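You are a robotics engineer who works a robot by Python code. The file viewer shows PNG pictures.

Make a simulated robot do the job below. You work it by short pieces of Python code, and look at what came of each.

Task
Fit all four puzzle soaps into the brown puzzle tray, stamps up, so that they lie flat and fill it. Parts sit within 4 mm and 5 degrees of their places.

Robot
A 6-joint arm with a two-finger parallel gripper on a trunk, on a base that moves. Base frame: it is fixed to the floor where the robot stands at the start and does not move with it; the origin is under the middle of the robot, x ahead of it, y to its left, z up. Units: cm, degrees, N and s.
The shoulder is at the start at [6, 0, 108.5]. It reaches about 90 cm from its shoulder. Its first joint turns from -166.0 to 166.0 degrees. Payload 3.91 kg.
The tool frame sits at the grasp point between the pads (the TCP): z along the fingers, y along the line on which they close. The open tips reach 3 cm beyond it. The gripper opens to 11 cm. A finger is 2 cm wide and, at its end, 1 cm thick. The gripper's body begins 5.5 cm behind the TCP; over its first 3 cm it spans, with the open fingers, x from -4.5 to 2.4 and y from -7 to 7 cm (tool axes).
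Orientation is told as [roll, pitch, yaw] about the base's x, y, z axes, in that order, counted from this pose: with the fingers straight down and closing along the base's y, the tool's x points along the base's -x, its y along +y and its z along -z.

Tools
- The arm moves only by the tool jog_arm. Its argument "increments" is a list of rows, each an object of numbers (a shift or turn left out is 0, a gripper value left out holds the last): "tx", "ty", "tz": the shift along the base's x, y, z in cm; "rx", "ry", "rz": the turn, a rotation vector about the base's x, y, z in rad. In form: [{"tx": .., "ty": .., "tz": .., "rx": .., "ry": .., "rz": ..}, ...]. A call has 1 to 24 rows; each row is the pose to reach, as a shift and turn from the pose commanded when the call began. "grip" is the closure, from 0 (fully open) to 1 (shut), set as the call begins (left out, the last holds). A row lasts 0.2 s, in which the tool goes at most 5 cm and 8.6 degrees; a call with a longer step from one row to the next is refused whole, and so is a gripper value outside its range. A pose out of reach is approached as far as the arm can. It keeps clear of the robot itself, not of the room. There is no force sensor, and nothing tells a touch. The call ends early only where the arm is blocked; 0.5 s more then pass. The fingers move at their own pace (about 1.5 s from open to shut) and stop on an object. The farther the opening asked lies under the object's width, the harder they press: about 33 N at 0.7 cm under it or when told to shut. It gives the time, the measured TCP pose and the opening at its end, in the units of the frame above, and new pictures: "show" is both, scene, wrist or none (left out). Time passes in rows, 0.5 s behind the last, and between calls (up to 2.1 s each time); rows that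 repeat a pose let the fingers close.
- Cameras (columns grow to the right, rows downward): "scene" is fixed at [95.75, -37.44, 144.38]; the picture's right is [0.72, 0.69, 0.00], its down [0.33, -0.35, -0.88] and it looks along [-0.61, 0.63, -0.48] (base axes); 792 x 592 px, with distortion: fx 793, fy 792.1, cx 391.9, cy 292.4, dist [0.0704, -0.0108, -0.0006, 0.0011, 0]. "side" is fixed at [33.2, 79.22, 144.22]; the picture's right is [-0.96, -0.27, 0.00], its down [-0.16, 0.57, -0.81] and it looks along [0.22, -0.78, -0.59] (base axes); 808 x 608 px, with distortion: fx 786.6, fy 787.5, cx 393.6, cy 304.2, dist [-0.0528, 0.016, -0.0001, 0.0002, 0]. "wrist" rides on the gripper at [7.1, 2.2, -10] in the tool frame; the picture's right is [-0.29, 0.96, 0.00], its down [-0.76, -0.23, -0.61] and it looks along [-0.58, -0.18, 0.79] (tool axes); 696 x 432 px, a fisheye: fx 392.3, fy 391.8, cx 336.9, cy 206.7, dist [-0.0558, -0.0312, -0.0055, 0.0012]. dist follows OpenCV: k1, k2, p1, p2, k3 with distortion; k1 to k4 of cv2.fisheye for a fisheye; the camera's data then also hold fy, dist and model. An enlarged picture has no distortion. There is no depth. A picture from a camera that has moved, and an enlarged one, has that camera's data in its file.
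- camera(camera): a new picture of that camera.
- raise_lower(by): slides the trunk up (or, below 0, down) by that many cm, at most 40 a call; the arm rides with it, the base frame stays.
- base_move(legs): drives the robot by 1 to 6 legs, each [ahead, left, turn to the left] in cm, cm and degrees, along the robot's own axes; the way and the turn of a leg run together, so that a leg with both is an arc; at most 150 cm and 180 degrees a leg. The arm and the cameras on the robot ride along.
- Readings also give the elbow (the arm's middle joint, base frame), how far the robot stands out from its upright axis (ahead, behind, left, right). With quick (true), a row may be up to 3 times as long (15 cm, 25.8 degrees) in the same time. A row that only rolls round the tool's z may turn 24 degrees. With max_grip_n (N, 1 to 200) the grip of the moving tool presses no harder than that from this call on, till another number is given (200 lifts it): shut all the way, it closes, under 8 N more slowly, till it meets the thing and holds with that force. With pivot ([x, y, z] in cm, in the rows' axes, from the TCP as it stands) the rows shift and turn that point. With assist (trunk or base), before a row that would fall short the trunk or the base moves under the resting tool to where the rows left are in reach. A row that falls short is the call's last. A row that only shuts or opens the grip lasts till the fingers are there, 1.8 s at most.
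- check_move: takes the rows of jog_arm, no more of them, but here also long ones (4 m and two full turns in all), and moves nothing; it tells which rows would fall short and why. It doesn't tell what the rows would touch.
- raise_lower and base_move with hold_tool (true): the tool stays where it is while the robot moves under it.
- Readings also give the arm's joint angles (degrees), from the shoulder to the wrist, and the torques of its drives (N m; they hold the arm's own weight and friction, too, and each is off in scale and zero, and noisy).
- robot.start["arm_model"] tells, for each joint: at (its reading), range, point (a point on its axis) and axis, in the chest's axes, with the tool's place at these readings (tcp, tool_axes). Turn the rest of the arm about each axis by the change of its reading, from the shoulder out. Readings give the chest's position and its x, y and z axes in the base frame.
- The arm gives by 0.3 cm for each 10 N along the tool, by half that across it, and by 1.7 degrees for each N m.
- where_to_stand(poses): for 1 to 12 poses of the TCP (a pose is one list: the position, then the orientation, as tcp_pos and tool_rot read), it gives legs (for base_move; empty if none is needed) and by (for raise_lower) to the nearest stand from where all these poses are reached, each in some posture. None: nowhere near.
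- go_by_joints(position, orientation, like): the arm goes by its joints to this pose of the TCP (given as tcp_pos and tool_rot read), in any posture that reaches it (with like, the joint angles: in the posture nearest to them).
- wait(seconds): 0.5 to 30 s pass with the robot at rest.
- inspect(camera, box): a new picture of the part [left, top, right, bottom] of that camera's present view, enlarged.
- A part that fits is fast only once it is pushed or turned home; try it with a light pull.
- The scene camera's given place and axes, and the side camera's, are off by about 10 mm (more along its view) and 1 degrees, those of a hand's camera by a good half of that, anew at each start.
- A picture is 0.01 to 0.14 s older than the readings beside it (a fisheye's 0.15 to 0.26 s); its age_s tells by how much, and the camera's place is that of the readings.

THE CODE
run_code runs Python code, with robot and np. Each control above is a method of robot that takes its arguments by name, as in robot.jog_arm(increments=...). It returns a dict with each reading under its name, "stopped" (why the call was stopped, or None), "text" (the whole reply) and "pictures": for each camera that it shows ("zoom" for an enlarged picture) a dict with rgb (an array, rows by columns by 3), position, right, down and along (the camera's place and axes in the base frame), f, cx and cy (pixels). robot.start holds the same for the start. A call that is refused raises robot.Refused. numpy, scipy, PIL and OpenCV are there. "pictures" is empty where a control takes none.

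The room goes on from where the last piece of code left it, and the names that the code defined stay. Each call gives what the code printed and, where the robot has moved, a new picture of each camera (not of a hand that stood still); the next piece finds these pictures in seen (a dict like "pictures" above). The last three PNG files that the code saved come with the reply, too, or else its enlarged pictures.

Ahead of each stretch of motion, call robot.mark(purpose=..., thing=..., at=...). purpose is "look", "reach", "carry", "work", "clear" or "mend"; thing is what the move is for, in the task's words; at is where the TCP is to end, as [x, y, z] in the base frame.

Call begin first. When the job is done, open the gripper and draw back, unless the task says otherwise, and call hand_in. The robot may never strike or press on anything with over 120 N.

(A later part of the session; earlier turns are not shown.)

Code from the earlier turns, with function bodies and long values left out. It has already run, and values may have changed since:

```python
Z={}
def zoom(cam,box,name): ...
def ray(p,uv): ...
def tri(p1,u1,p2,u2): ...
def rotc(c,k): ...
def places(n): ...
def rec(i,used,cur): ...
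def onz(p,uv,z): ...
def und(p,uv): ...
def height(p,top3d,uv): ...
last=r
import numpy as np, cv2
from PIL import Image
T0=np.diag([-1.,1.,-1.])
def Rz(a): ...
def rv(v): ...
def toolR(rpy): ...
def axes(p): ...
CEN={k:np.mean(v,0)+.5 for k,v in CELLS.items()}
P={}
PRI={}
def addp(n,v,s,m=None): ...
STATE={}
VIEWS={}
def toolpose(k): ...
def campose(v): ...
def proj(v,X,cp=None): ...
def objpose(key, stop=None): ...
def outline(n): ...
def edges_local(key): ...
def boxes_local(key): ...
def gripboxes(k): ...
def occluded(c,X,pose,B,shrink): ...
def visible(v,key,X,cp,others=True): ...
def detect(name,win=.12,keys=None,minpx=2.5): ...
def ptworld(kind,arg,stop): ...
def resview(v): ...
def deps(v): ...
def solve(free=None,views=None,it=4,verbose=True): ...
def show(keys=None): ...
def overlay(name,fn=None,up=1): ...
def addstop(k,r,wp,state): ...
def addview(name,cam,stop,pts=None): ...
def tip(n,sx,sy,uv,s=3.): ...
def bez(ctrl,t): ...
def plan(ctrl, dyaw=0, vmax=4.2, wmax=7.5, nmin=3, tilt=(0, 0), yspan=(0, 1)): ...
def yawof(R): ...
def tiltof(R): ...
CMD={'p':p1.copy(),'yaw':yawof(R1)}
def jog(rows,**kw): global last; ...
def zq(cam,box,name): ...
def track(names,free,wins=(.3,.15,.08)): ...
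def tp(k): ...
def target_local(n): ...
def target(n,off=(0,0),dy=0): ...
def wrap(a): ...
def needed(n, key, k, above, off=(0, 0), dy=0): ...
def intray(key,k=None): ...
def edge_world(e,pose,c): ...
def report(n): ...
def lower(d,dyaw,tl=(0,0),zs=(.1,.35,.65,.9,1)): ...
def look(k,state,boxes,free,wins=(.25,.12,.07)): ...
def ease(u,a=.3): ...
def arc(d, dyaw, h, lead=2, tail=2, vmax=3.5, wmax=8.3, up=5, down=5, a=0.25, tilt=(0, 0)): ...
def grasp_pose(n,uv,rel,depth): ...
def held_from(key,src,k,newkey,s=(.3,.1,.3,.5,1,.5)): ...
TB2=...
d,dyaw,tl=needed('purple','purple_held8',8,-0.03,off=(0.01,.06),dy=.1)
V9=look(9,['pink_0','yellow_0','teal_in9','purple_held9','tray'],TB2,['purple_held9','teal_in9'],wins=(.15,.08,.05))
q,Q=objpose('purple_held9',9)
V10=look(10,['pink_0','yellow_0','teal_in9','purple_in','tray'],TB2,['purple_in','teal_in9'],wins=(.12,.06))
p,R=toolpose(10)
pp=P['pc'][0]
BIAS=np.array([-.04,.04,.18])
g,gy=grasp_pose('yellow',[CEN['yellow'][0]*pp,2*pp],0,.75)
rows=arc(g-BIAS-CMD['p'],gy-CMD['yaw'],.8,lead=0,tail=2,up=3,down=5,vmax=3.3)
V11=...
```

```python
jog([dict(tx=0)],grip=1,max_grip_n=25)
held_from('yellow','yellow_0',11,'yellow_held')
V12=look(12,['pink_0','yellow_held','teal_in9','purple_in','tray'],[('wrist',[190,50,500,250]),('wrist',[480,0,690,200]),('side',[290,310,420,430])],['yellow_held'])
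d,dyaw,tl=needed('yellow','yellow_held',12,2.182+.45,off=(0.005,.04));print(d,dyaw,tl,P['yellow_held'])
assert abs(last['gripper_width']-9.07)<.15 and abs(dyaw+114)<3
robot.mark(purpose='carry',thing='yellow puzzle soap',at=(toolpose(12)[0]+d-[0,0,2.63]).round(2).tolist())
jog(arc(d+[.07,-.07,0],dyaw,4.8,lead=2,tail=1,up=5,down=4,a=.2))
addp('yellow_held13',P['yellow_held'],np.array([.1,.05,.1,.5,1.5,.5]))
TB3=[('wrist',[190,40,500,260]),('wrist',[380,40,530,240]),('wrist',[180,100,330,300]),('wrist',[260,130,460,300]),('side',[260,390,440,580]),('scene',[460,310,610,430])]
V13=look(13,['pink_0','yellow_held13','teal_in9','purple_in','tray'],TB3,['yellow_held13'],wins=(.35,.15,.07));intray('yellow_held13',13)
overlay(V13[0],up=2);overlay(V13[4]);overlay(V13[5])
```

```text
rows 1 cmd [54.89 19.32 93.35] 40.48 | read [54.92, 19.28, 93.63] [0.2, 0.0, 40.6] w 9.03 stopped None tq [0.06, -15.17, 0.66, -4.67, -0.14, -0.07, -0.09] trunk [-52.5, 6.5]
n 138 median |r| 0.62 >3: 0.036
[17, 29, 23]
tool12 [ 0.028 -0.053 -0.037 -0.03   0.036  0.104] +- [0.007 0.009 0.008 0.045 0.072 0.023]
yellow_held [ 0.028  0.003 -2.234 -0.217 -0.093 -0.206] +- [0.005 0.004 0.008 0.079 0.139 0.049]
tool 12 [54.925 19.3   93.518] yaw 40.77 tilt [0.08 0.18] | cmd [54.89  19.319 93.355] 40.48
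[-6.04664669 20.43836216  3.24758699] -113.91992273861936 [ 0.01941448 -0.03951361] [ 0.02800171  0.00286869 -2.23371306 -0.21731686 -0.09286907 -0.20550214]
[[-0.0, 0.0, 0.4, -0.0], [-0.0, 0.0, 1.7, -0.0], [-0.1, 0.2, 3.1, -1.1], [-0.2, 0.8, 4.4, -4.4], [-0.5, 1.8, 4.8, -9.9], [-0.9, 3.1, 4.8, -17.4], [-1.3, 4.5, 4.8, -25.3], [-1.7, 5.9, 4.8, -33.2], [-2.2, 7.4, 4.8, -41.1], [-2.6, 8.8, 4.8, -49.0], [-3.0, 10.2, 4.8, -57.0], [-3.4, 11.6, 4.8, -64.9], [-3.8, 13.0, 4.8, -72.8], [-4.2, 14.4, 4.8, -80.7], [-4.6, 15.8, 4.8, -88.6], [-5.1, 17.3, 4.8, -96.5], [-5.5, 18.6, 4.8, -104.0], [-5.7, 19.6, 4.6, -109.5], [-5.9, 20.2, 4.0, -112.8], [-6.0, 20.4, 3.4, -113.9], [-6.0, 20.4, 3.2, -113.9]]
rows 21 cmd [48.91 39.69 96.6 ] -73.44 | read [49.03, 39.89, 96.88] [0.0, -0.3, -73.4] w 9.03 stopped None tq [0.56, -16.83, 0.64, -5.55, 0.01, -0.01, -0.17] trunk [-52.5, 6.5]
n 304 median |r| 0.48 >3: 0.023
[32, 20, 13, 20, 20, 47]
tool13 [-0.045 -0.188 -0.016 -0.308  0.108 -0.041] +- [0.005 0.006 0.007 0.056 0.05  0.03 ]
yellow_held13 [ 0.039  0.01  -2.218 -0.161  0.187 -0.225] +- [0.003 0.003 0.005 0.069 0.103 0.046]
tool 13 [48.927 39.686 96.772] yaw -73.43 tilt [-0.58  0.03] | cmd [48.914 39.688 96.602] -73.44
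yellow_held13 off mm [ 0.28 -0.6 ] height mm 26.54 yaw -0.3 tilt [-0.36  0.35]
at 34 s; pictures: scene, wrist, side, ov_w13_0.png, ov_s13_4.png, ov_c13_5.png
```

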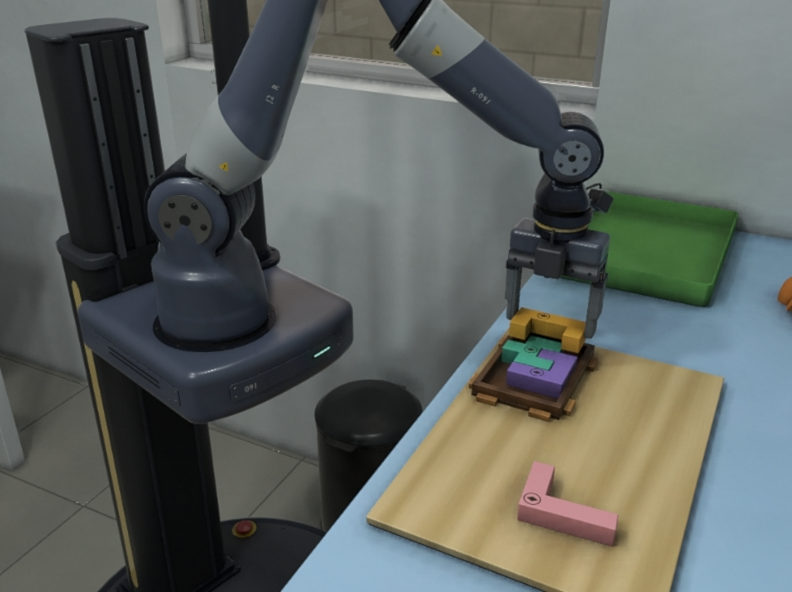

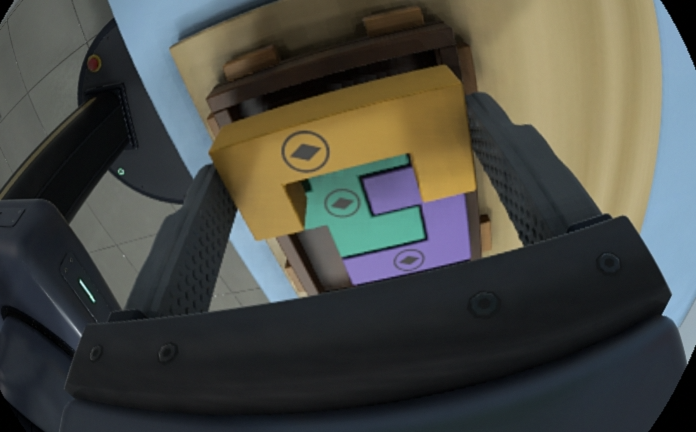

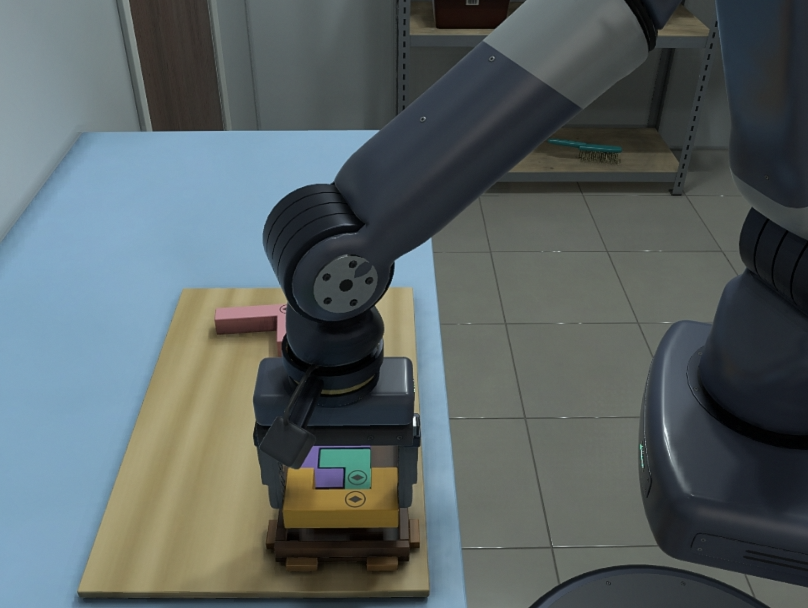

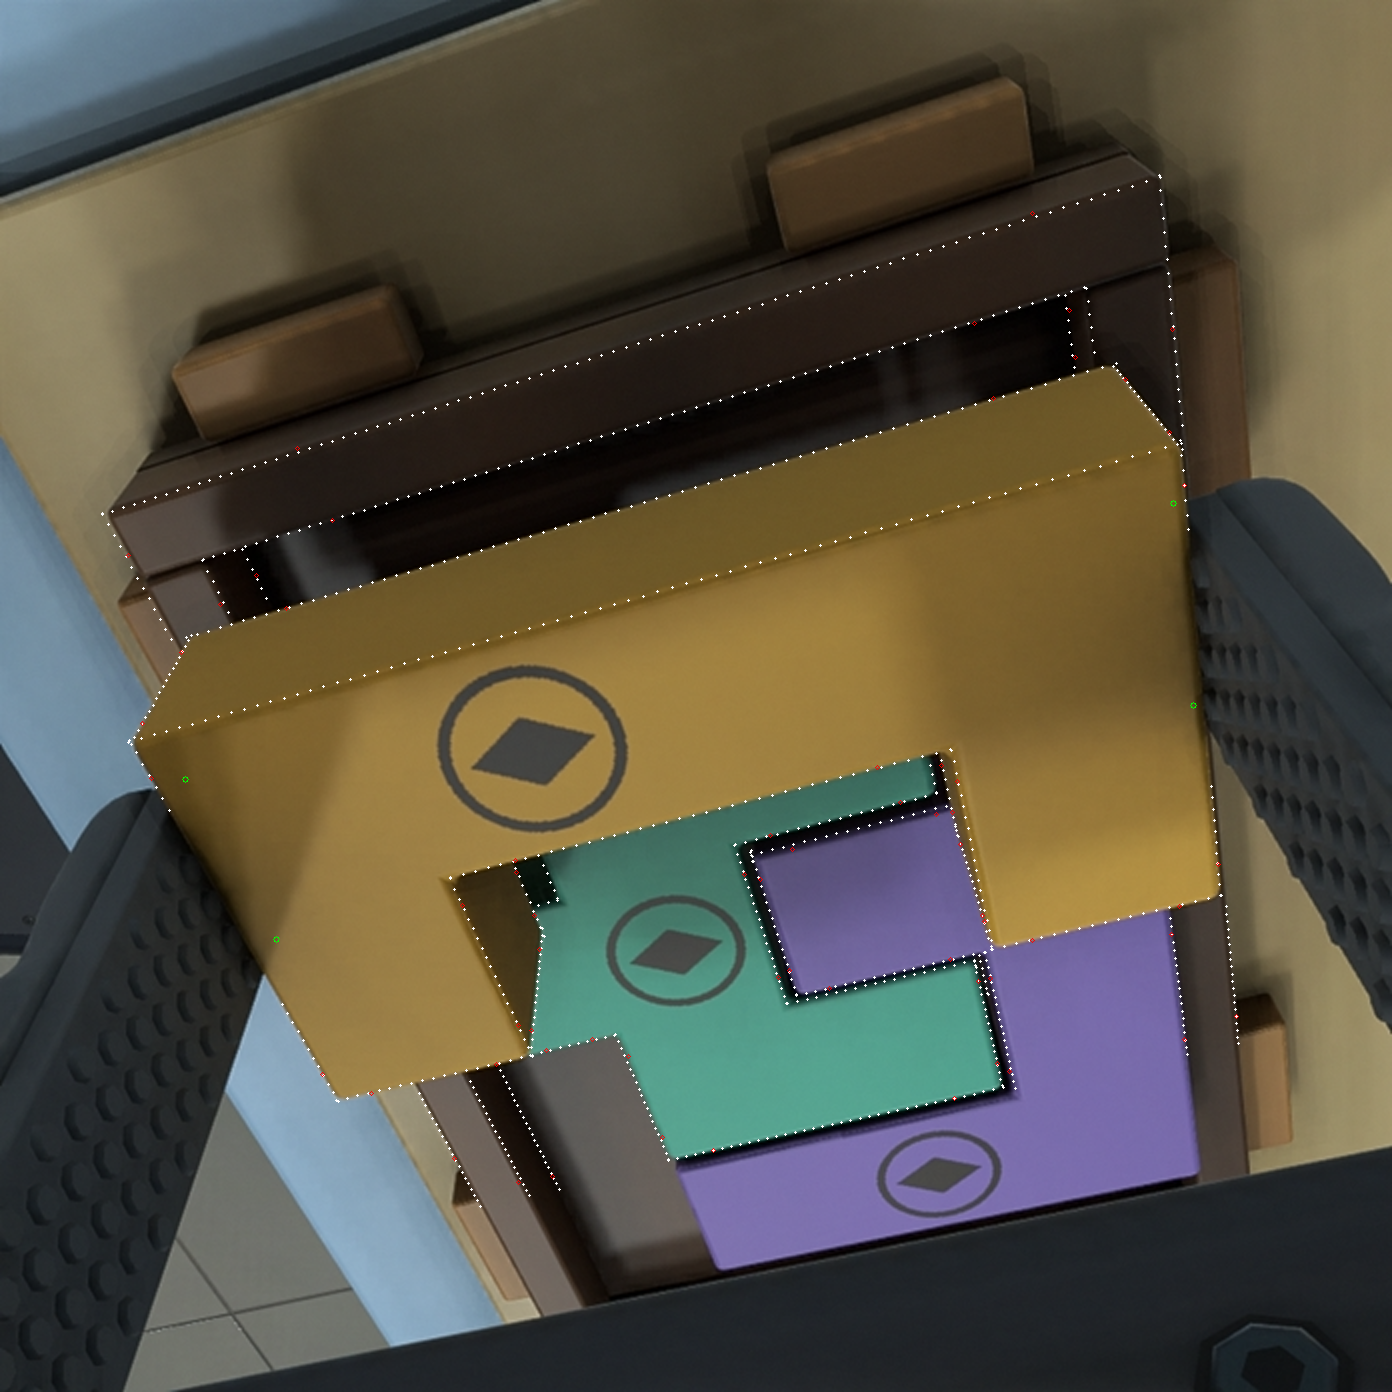

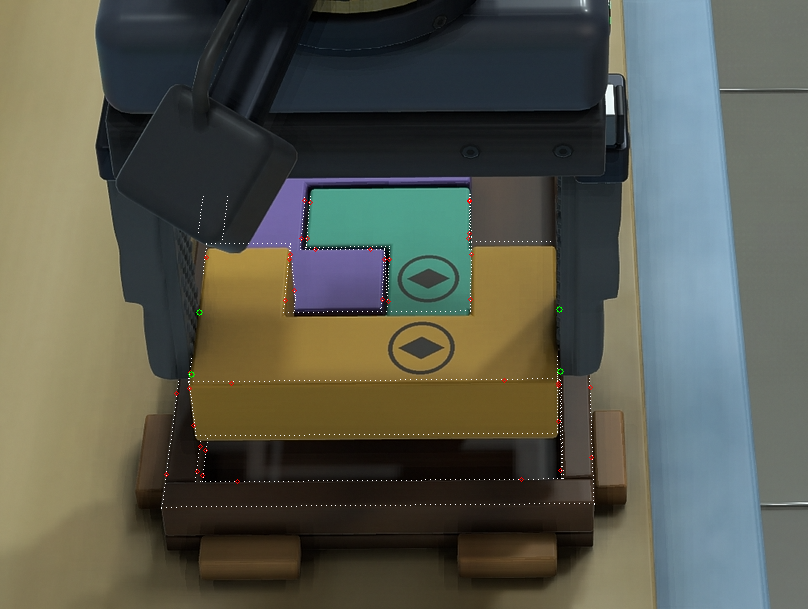

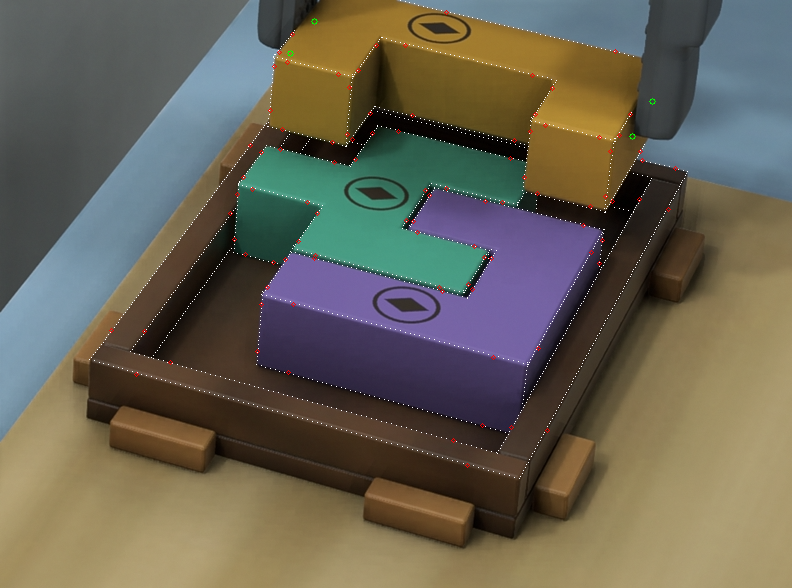

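```python
for n in V13: VIEWS[n]['obs']=[];print(n,VIEWS[n]['age_s'])
addp('yellow_held14',P['yellow_held13'],np.array([.1,.05,.1,.5,1.5,.5]))
V14=[]
for i,(cam,b) in enumerate(TB3+[('scene',[490,295,610,385]),('side',[270,455,430,565])]):
    n='%s14_%d'%({'wrist':'w','side':'s','scene':'c'}[cam],i);zq(cam,b,n);addview(n,cam,14);V14.append(n)
addstop(14,last,Z[V14[0]],['pink_0','yellow_held14','teal_in9','purple_in','tray'])
print(Z[V14[0]]['position'],Z[V13[0]]['position'])
for a,b in zip(V13,V14):
    ga,gb=[cv2.cvtColor(Z[n]['rgb'],cv2.COLOR_RGB2GRAY).astype(np.float32) for n in (a,b)];print(a,b,np.abs(ga-gb).mean().round(2),(np.abs(cv2.GaussianBlur(ga-gb,(0,0),1))>10).mean().round(4))
P['tool14'][:]=P['tool13']
track(V14,['tool14','yellow_held14'],(.25,.18,.1));show(['tool14','yellow_held14']);tp(14);intray('yellow_held14',14)
overlay(V14[0]);overlay(V14[6]);overlay(V14[7])
```

```text
w13_0 0.17
w13_1 0.17
w13_2 0.17
w13_3 0.17
s13_4 0.045
c13_5 0.087
[ 48.98  47.34 106.66] [ 48.98  47.34 106.66]
w13_0 w14_0 0.93 0.0
w13_1 w14_1 0.81 0.0
w13_2 w14_2 9.17 0.4656
w13_3 w14_3 12.82 0.7448
s13_4 s14_4 0.76 0.0
c13_5 c14_5 0.76 0.0
n 446 median |r| 0.79 >3: 0.078
[33, 21, 14, 23, 20, 46, 43, 23]
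tool14 [-0.044 -0.174 -0.037 -0.481  0.054 -0.084] +- [0.005 0.006 0.006 0.051 0.047 0.028]
yellow_held14 [ 0.041  0.004 -2.215  0.01   0.503 -0.145] +- [0.003 0.003 0.005 0.058 0.09  0.039]
tool 14 [48.928 39.701 96.751] yaw -73.47 tilt [-0.76 -0.02] | cmd [48.914 39.688 96.602] -73.44
yellow_held14 off mm [ 0.28 -0.55] height mm 26.37 yaw -0.26 tilt [-0.23  0.18]
at 34 s; pictures: ov_w14_0.png, ov_c14_6.png, ov_s14_7.png
```

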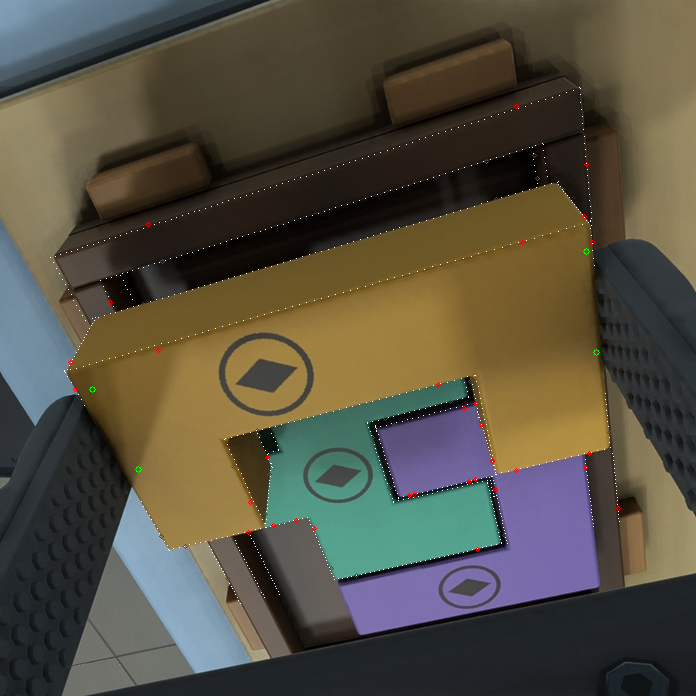

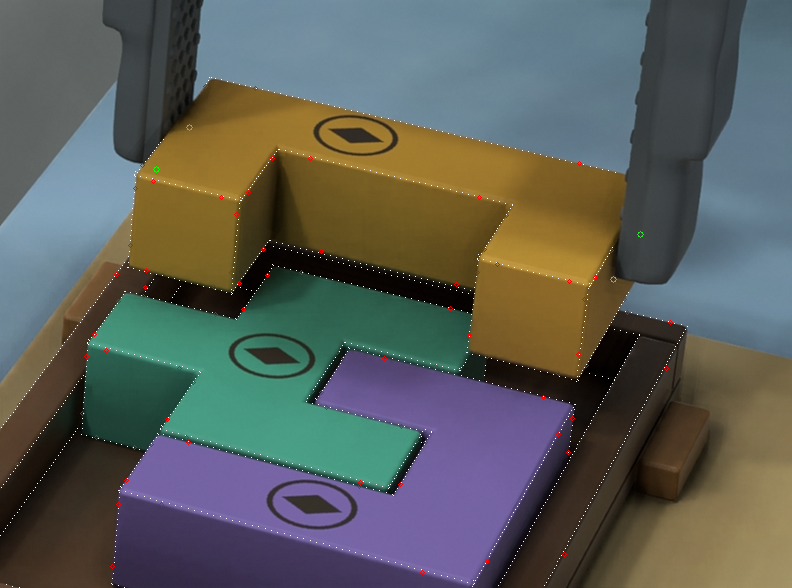

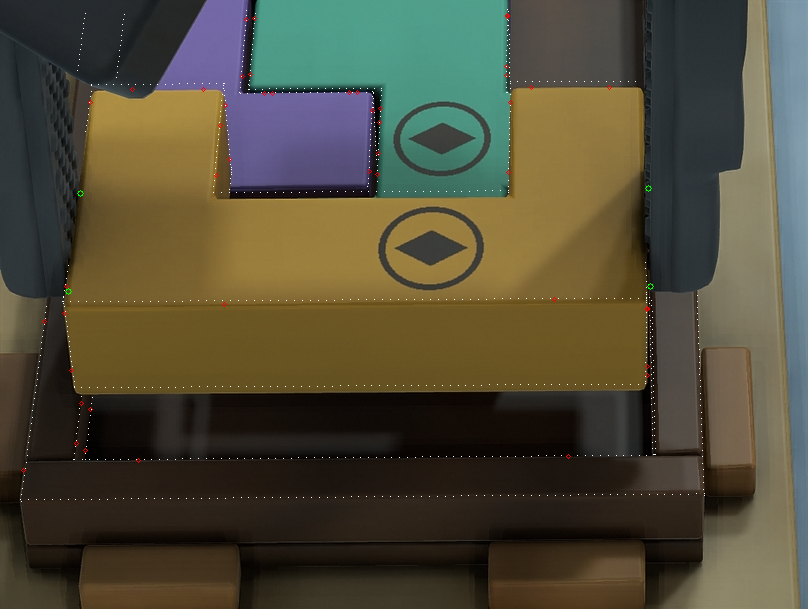

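```python
Image.fromarray(np.r_[np.c_[Z['w13_2']['rgb'].transpose(0,2,1),Z['w14_2']['rgb'].transpose(0,2,1)].transpose(0,2,1),np.c_[Z['w13_3']['rgb'].transpose(0,2,1),Z['w14_3']['rgb'].transpose(0,2,1)].transpose(0,2,1)]).save('cmp.png')
for n in ['w13_2','w14_2','w13_3','w14_3']: print(n,Z[n]['f'],Z[n]['cx'],Z[n]['cy'])
P['tool14'][:]=0
track(V14[:4],['tool14','yellow_held14'],(.25,.15,.07));show(['tool14','yellow_held14']);tp(14);intray('yellow_held14',14)
keep=P['tool14'].copy()
sv=PRI['tool14']
for grp in ([V14[4],V14[7]],[V14[5],V14[6]],V14[4:]):
    P['tool14'][:]=keep;PRI['tool14']=(keep.copy(),np.array([.3,.3,.3 if len(grp)>2 else .002,.002,.002,.2]))
    track(grp,['tool14'],(.25,.15,.07));intray('yellow_held14',14)
PRI['tool14']=sv
r=robot.camera(camera='side');print(r['text'])
```

```text
w13_2 1237.4 632.3 372.4
w14_2 1237.4 632.3 372.4
w13_3 1292.8 263.3 317.8
w14_3 1292.8 263.3 317.8
n 170 median |r| 0.29 >3: 0.0
[31, 20, 14, 20]
tool14 [-0.066 -0.192  0.035 -0.052  0.058  0.03 ] +- [0.008 0.007 0.009 0.063 0.062 0.035]
yellow_held14 [ 0.036  0.011 -2.212 -0.247  0.124 -0.277] +- [0.004 0.004 0.006 0.092 0.117 0.06 ]
tool 14 [48.907 39.682 96.822] yaw -73.36 tilt [-0.33 -0.02] | cmd [48.914 39.688 96.602] -73.44
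yellow_held14 off mm [ 0.13 -0.46] height mm 27.11 yaw -0.28 tilt [-0.19  0.32]
n 96 median |r| 0.45 >3: 0.031
[24, 24]
yellow_held14 off mm [0.12 1.42] height mm 27.11 yaw -0.29 tilt [-0.19  0.32]
n 184 median |r| 0.77 >3: 0.0
[48, 44]
yellow_held14 off mm [ 0.69 -1.8 ] height mm 27.11 yaw -0.23 tilt [-0.19  0.32]
n 280 median |r| 0.56 >3: 0.011
[24, 48, 44, 24]
yellow_held14 off mm [0.19 0.33] height mm 25.88 yaw -0.24 tilt [-0.19  0.32]
taken
at 34 s; pictures: cmp.png
```

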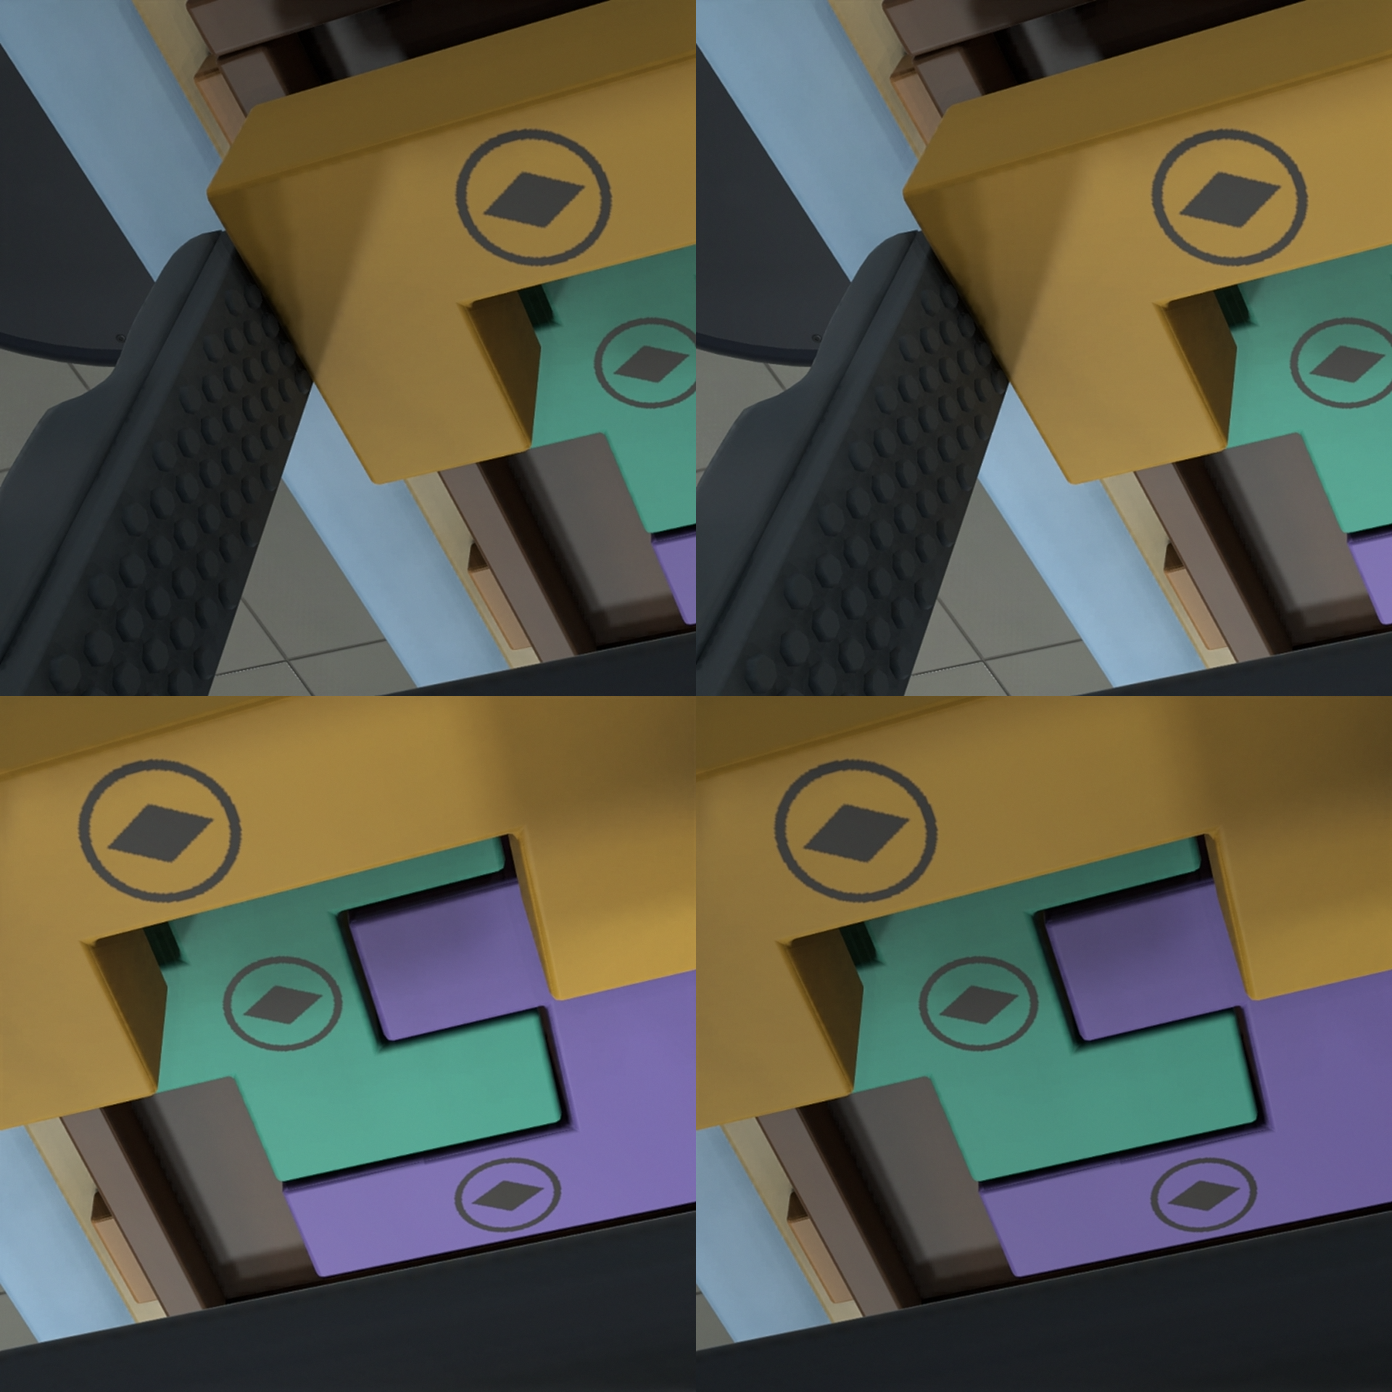

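```python
for n in V14: VIEWS[n]['obs']=[]
last=robot.wait(seconds=0.5);print(last['tcp_pos'],last['tool_rot'],last['time_s'])
TB4=TB3+[('scene',[490,295,610,385]),('side',[270,455,430,565])]
addp('yellow_held15',P['yellow_held14'],np.array([.1,.05,.1,.5,1.5,.5]))
V15=look(15,['pink_0','yellow_held15','teal_in9','purple_in','tray'],TB4,['yellow_held15'],wins=(.25,.15,.07));intray('yellow_held15',15)
def crosscheck(k,key,Vn):
    t='tool%s'%k;keep=P[t].copy();kh=P[key].copy();sv=PRI[t]
    solve([t,key],[n for n in Vn if n[0]=='w'],verbose=False);print('wrist only: ',end='');intray(key,k);P[t][:]=keep;P[key][:]=kh
    PRI[t]=(keep.copy(),np.array([.3,.3,.3,.002,.002,.2]));solve([t],[n for n in Vn if n[0]!='w'],verbose=False);print('fixed only: ',end='');intray(key,k);P[t][:]=keep;PRI[t]=sv
crosscheck(15,'yellow_held15',V15)
overlay(V15[7])
```

```text
[49.03, 39.86, 96.89] [0.0, -0.3, -73.3] 34.9
n 438 median |r| 0.47 >3: 0.007
[28, 18, 13, 21, 24, 48, 44, 23]
tool15 [-0.096 -0.127 -0.095  0.016 -0.082  0.068] +- [0.005 0.005 0.005 0.046 0.043 0.027]
yellow_held15 [ 0.04   0.01  -2.214 -0.237  0.222 -0.275] +- [0.003 0.003 0.005 0.056 0.083 0.038]
tool 15 [48.876 39.719 96.702] yaw -73.24 tilt [-0.25 -0.16] | cmd [48.914 39.688 96.602] -73.44
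yellow_held15 off mm [-0.02 -0.05] height mm 25.89 yaw -0.16 tilt [-0.07  0.16]
wrist only: yellow_held15 off mm [0.14 0.07] height mm 26.08 yaw -0.26 tilt [-0.11  0.25]
fixed only: yellow_held15 off mm [-0.04 -0.06] height mm 25.88 yaw -0.14 tilt [-0.07  0.16]
at 35 s; pictures: scene, wrist, side, ov_s15_7.png
```

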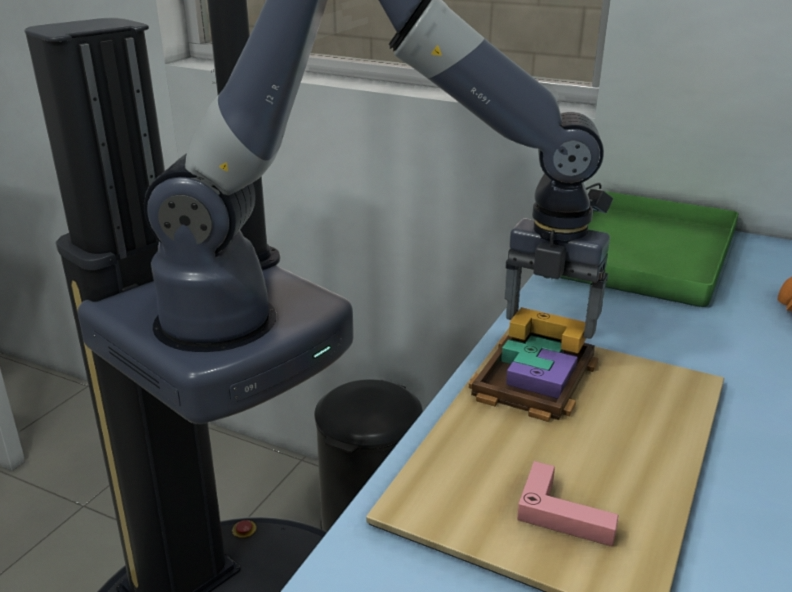

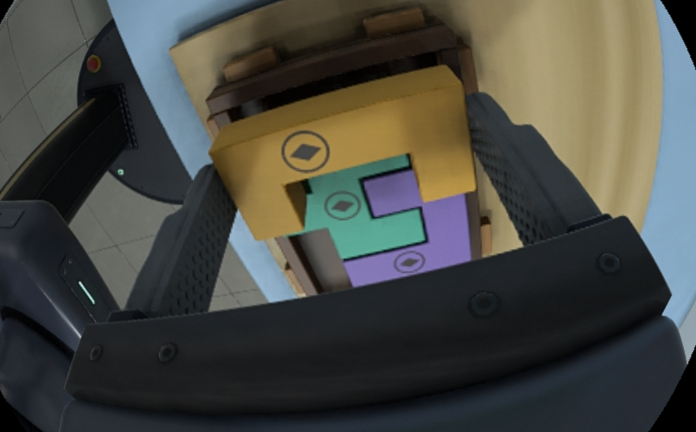

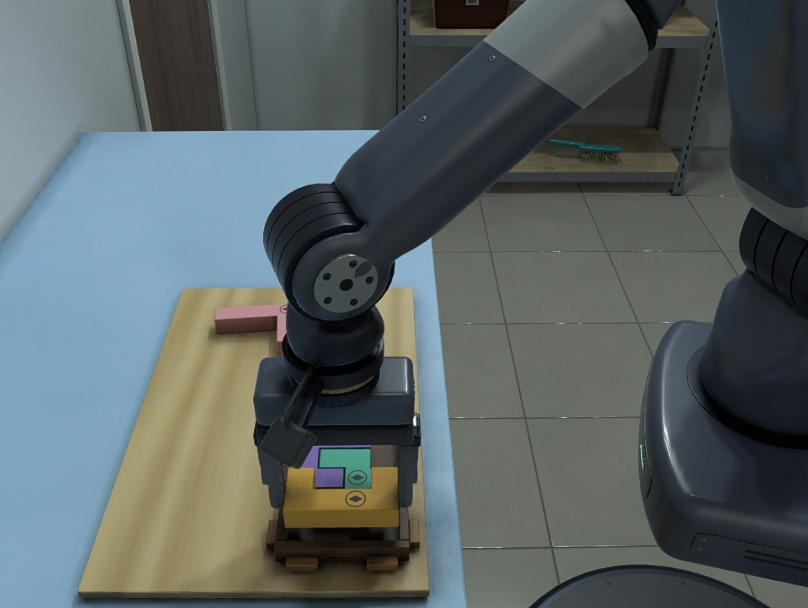

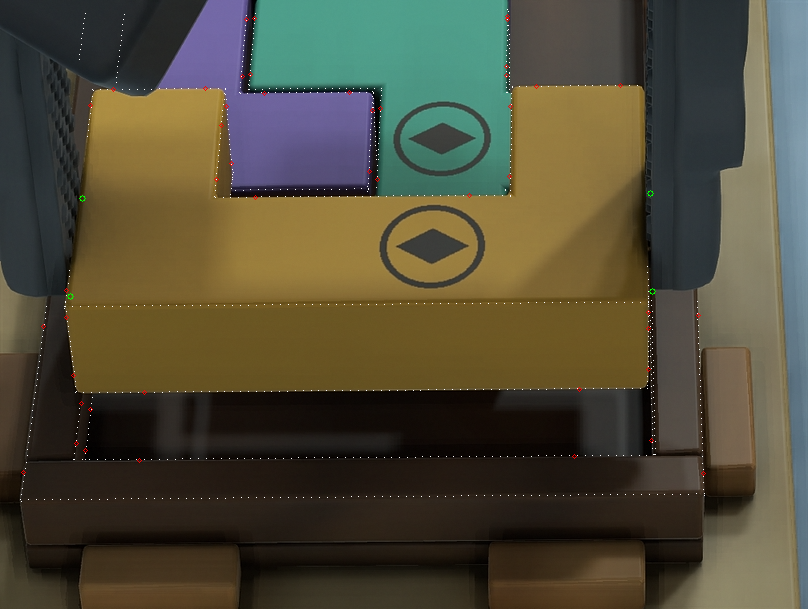

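```python
d,dyaw,tl=needed('yellow','yellow_held15',15,-0.04,off=(0.005,.045),dy=.03);print(d,dyaw,tl)
robot.mark(purpose='carry',thing='yellow puzzle soap',at=(toolpose(15)[0]+d).round(2).tolist())
jog(lower(d,dyaw*.7,zs=(.03,.1,.2,.32,.45,.58,.72,.85,.95,1)))
addp('yellow_held16',P['yellow_held15'],np.array([.1,.05,.2,.5,1.5,.5]))
addp('teal_in16',P['teal_in9'],np.array([.2,.2,1]));addp('purple_in16',P['purple_in'],np.array([.2,.2,1]))
V16=look(16,['pink_0','yellow_held16','teal_in16','purple_in16','tray'],TB4,['yellow_held16','teal_in16','purple_in16'],wins=(.2,.1,.05))
for k in STATE[16][1:4]: intray(k,16)
crosscheck(16,'yellow_held16',V16)
overlay(V16[0]);overlay(V16[4]);overlay(V16[5])
```

```text
[-0.01318002  0.04517123 -2.62934947] 0.19127799896102715 [ 0.10975991 -0.13526162]
rows 10 cmd [48.9  39.73 93.97] -73.3 | read [48.89, 39.69, 94.16] [0.0, -0.2, -73.3] w 9.03 stopped None tq [-0.06, -15.93, 0.34, -4.55, -0.1, -0.1, -0.07] trunk [-52.5, 6.5]
n 340 median |r| 0.64 >3: 0.012
[24, 15, 12, 15, 16, 38, 32, 18]
tool16 [-0.011 -0.082 -0.017 -0.124  0.101  0.023] +- [0.005 0.005 0.005 0.069 0.058 0.04 ]
yellow_held16 [ 0.039  0.004 -2.218 -0.008  0.169 -0.128] +- [0.004 0.003 0.005 0.07  0.099 0.052]
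teal_in16 [49.251 35.847 16.77 ] +- [0.002 0.003 0.051]
purple_in16 [ 52.632  33.992 106.867] +- [0.003 0.005 0.051]
tool 16 [48.866 39.69  94.125] yaw -73.2 tilt [-0.31  0.03] | cmd [48.9   39.733 93.973] -73.3
yellow_held16 off mm [-0.32 -0.28] height mm 0.08 yaw 0.03 tilt [-0.12  0.13]
teal_in16 off mm [0.02 0.55] height mm -0.0 yaw 0.13 tilt [-0.  0.]
purple_in16 off mm [ 0.31 -0.12] height mm -0.0 yaw 0.22 tilt [-0.  0.]
wrist only: yellow_held16 off mm [-0.26 -0.06] height mm 0.47 yaw 0.05 tilt [-0.21  0.25]
fixed only: yellow_held16 off mm [-0.38  0.17] height mm -0.31 yaw -0.14 tilt [-0.12  0.13]
at 37 s; pictures: scene, wrist, side, ov_w16_0.png, ov_s16_4.png, ov_c16_5.png
```

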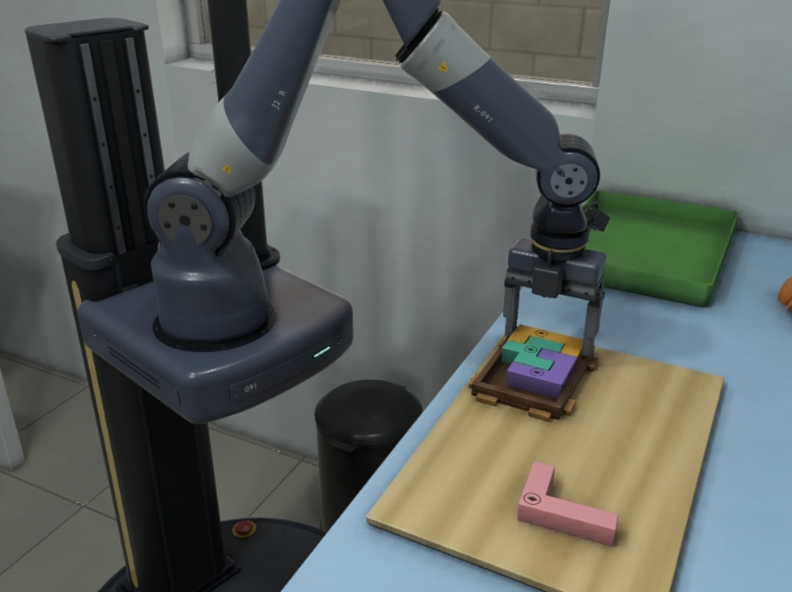

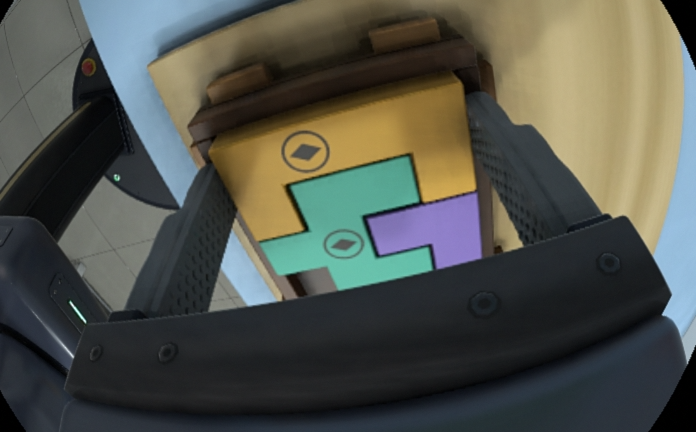

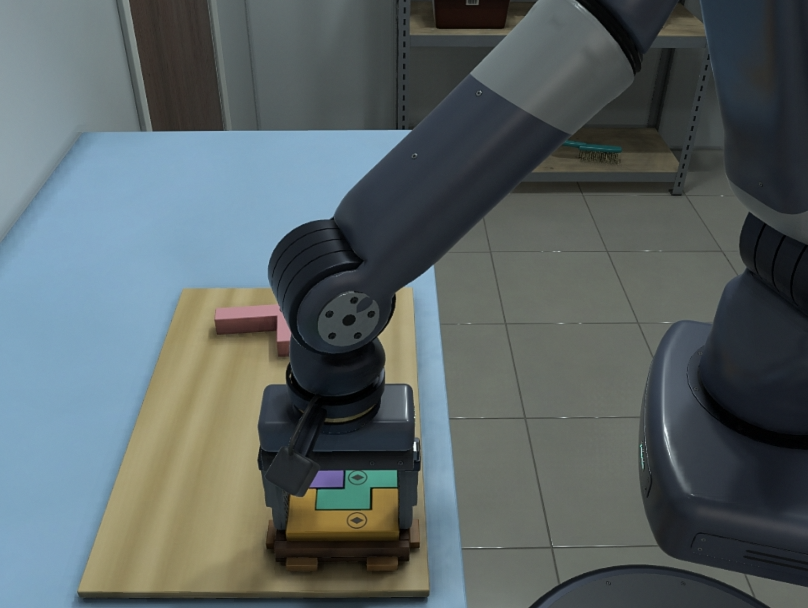

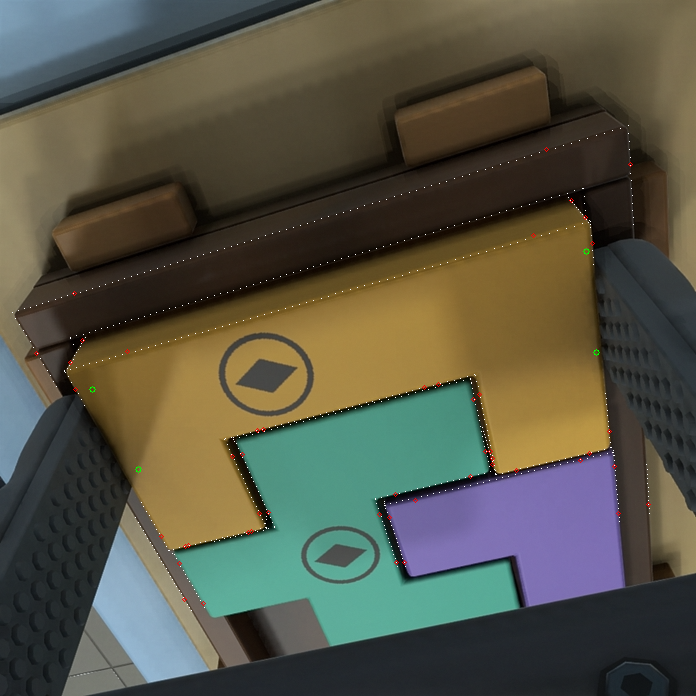

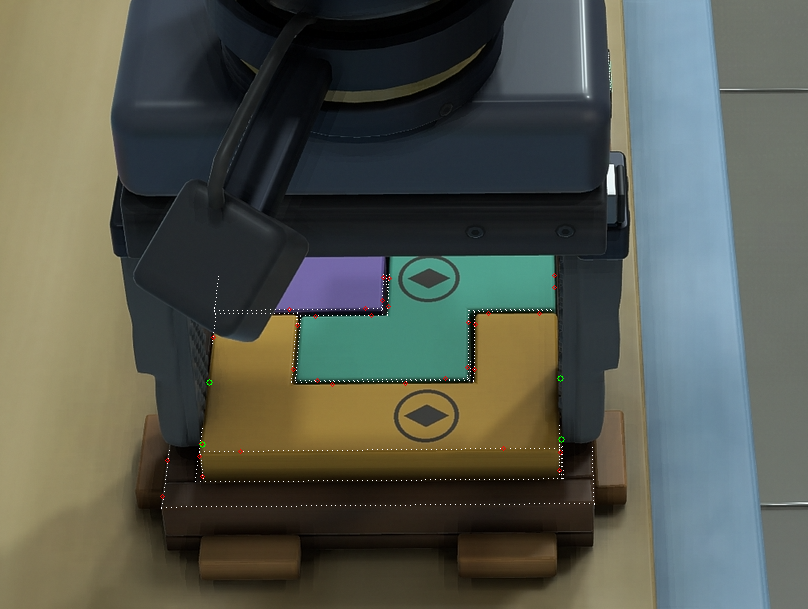

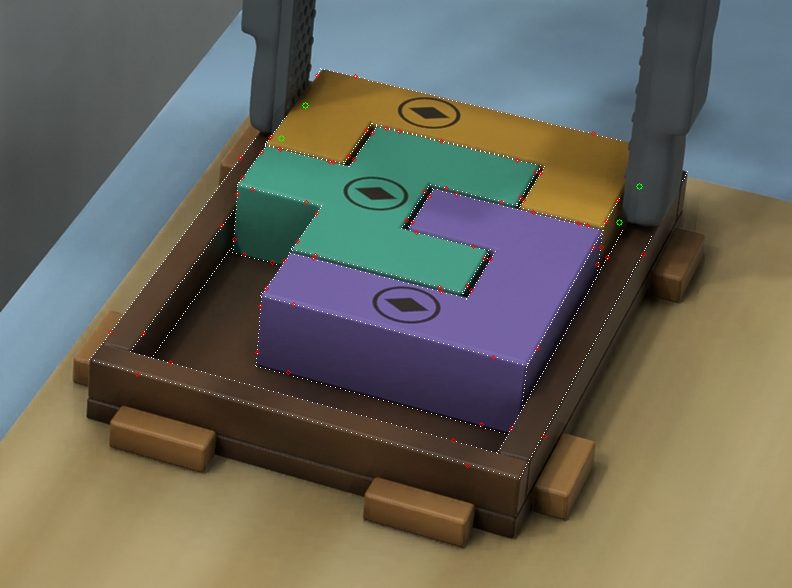

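```python
robot.mark(purpose='clear',thing='yellow puzzle soap',at=toolpose(16)[0].round(2).tolist())
jog([dict(tx=0)],grip=1-10.4/11)
BIAS=np.array([0,0,.12])
g,gy=grasp_pose('pink',[2*pp,.5*pp],-90,.78);print(g,gy)
rows=arc(g-BIAS-CMD['p'],gy-CMD['yaw'],3.8,lead=2,tail=2,up=4,down=5,vmax=3.9,a=.3)
robot.mark(purpose='reach',thing='pink puzzle soap',at=g.round(2).tolist())
jog(rows)
q,Q=objpose('yellow_held16',16);addp('yellow_in',[q[0],q[1],yawof(Q@T0)],np.array([.2,.2,1]))
st17=['pink_0','yellow_in','teal_in16','purple_in16','tray']
V17=look(17,st17,[('wrist',[130,0,500,230]),('side',[265,400,430,575]),('scene',[465,315,605,425]),('side',[275,420,420,500]),('scene',[475,345,590,420])],st17[1:4],wins=(.25,.1,.05))
for k in st17[1:4]: intray(k)
print(toolpose(17)[0]-g)
overlay(V17[0]);overlay(V17[1]);overlay(V17[2])
```

```text
rows 1 cmd [48.9  39.73 93.97] -73.3 | read [48.85, 39.58, 94.17] [0.0, -0.3, -73.3] w 10.44 stopped None tq [0.59, -16.17, 0.69, -5.58, -0.07, 0.18, -0.11] trunk [-52.5, 6.5]
[67.47533305 15.30742322 93.50472195] -67.86207364850661
[[0.0, -0.0, 0.5, 0.0], [0.0, -0.0, 1.9, 0.0], [0.3, -0.4, 3.3, 0.1], [1.2, -1.6, 3.8, 0.4], [2.8, -3.6, 3.8, 0.8], [4.9, -6.4, 3.8, 1.4], [7.1, -9.3, 3.8, 2.1], [9.3, -12.2, 3.8, 2.7], [11.5, -15.1, 3.8, 3.4], [13.7, -18.0, 3.8, 4.0], [15.8, -20.8, 3.8, 4.6], [17.3, -22.8, 3.4, 5.1], [18.3, -24.0, 2.4, 5.4], [18.6, -24.4, 0.8, 5.4], [18.6, -24.4, -0.2, 5.4], [18.6, -24.4, -0.6, 5.4]]
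rows 16 cmd [67.48 15.31 93.38] -67.86 | read [67.49, 15.37, 93.59] [0.1, -0.2, -67.9] w 10.44 stopped None tq [0.19, -20.65, 0.47, -5.77, -0.07, 0.14, -0.1] trunk [-52.5, 6.5]
n 194 median |r| 0.48 >3: 0.026
[11, 35, 9, 33, 9]
tool17 [ 0.018 -0.118 -0.146  0.009  0.001  0.007] +- [0.008 0.008 0.011 0.091 0.092 0.06 ]
yellow_in [ 48.845  39.716 -73.411] +- [0.003 0.003 0.055]
teal_in16 [49.241 35.866 16.867] +- [0.002 0.003 0.051]
purple_in16 [ 52.614  34.05  106.788] +- [0.003 0.004 0.066]
tool 17 [67.455 15.332 93.414] yaw -67.89 tilt [-0.12 -0.19] | cmd [67.475 15.307 93.385] -67.86
yellow_in off mm [-0.45  0.53] height mm -0.0 yaw -0.06 tilt [-0.  0.]
teal_in16 off mm [-0.02  0.76] height mm -0.0 yaw 0.22 tilt [-0.  0.]
purple_in16 off mm [0.3  0.49] height mm -0.0 yaw 0.14 tilt [-0.  0.]
[-0.02026147  0.02464538 -0.09065412]
at 42 s; pictures: scene, wrist, side, ov_w17_0.png, ov_s17_1.png, ov_c17_2.png
```

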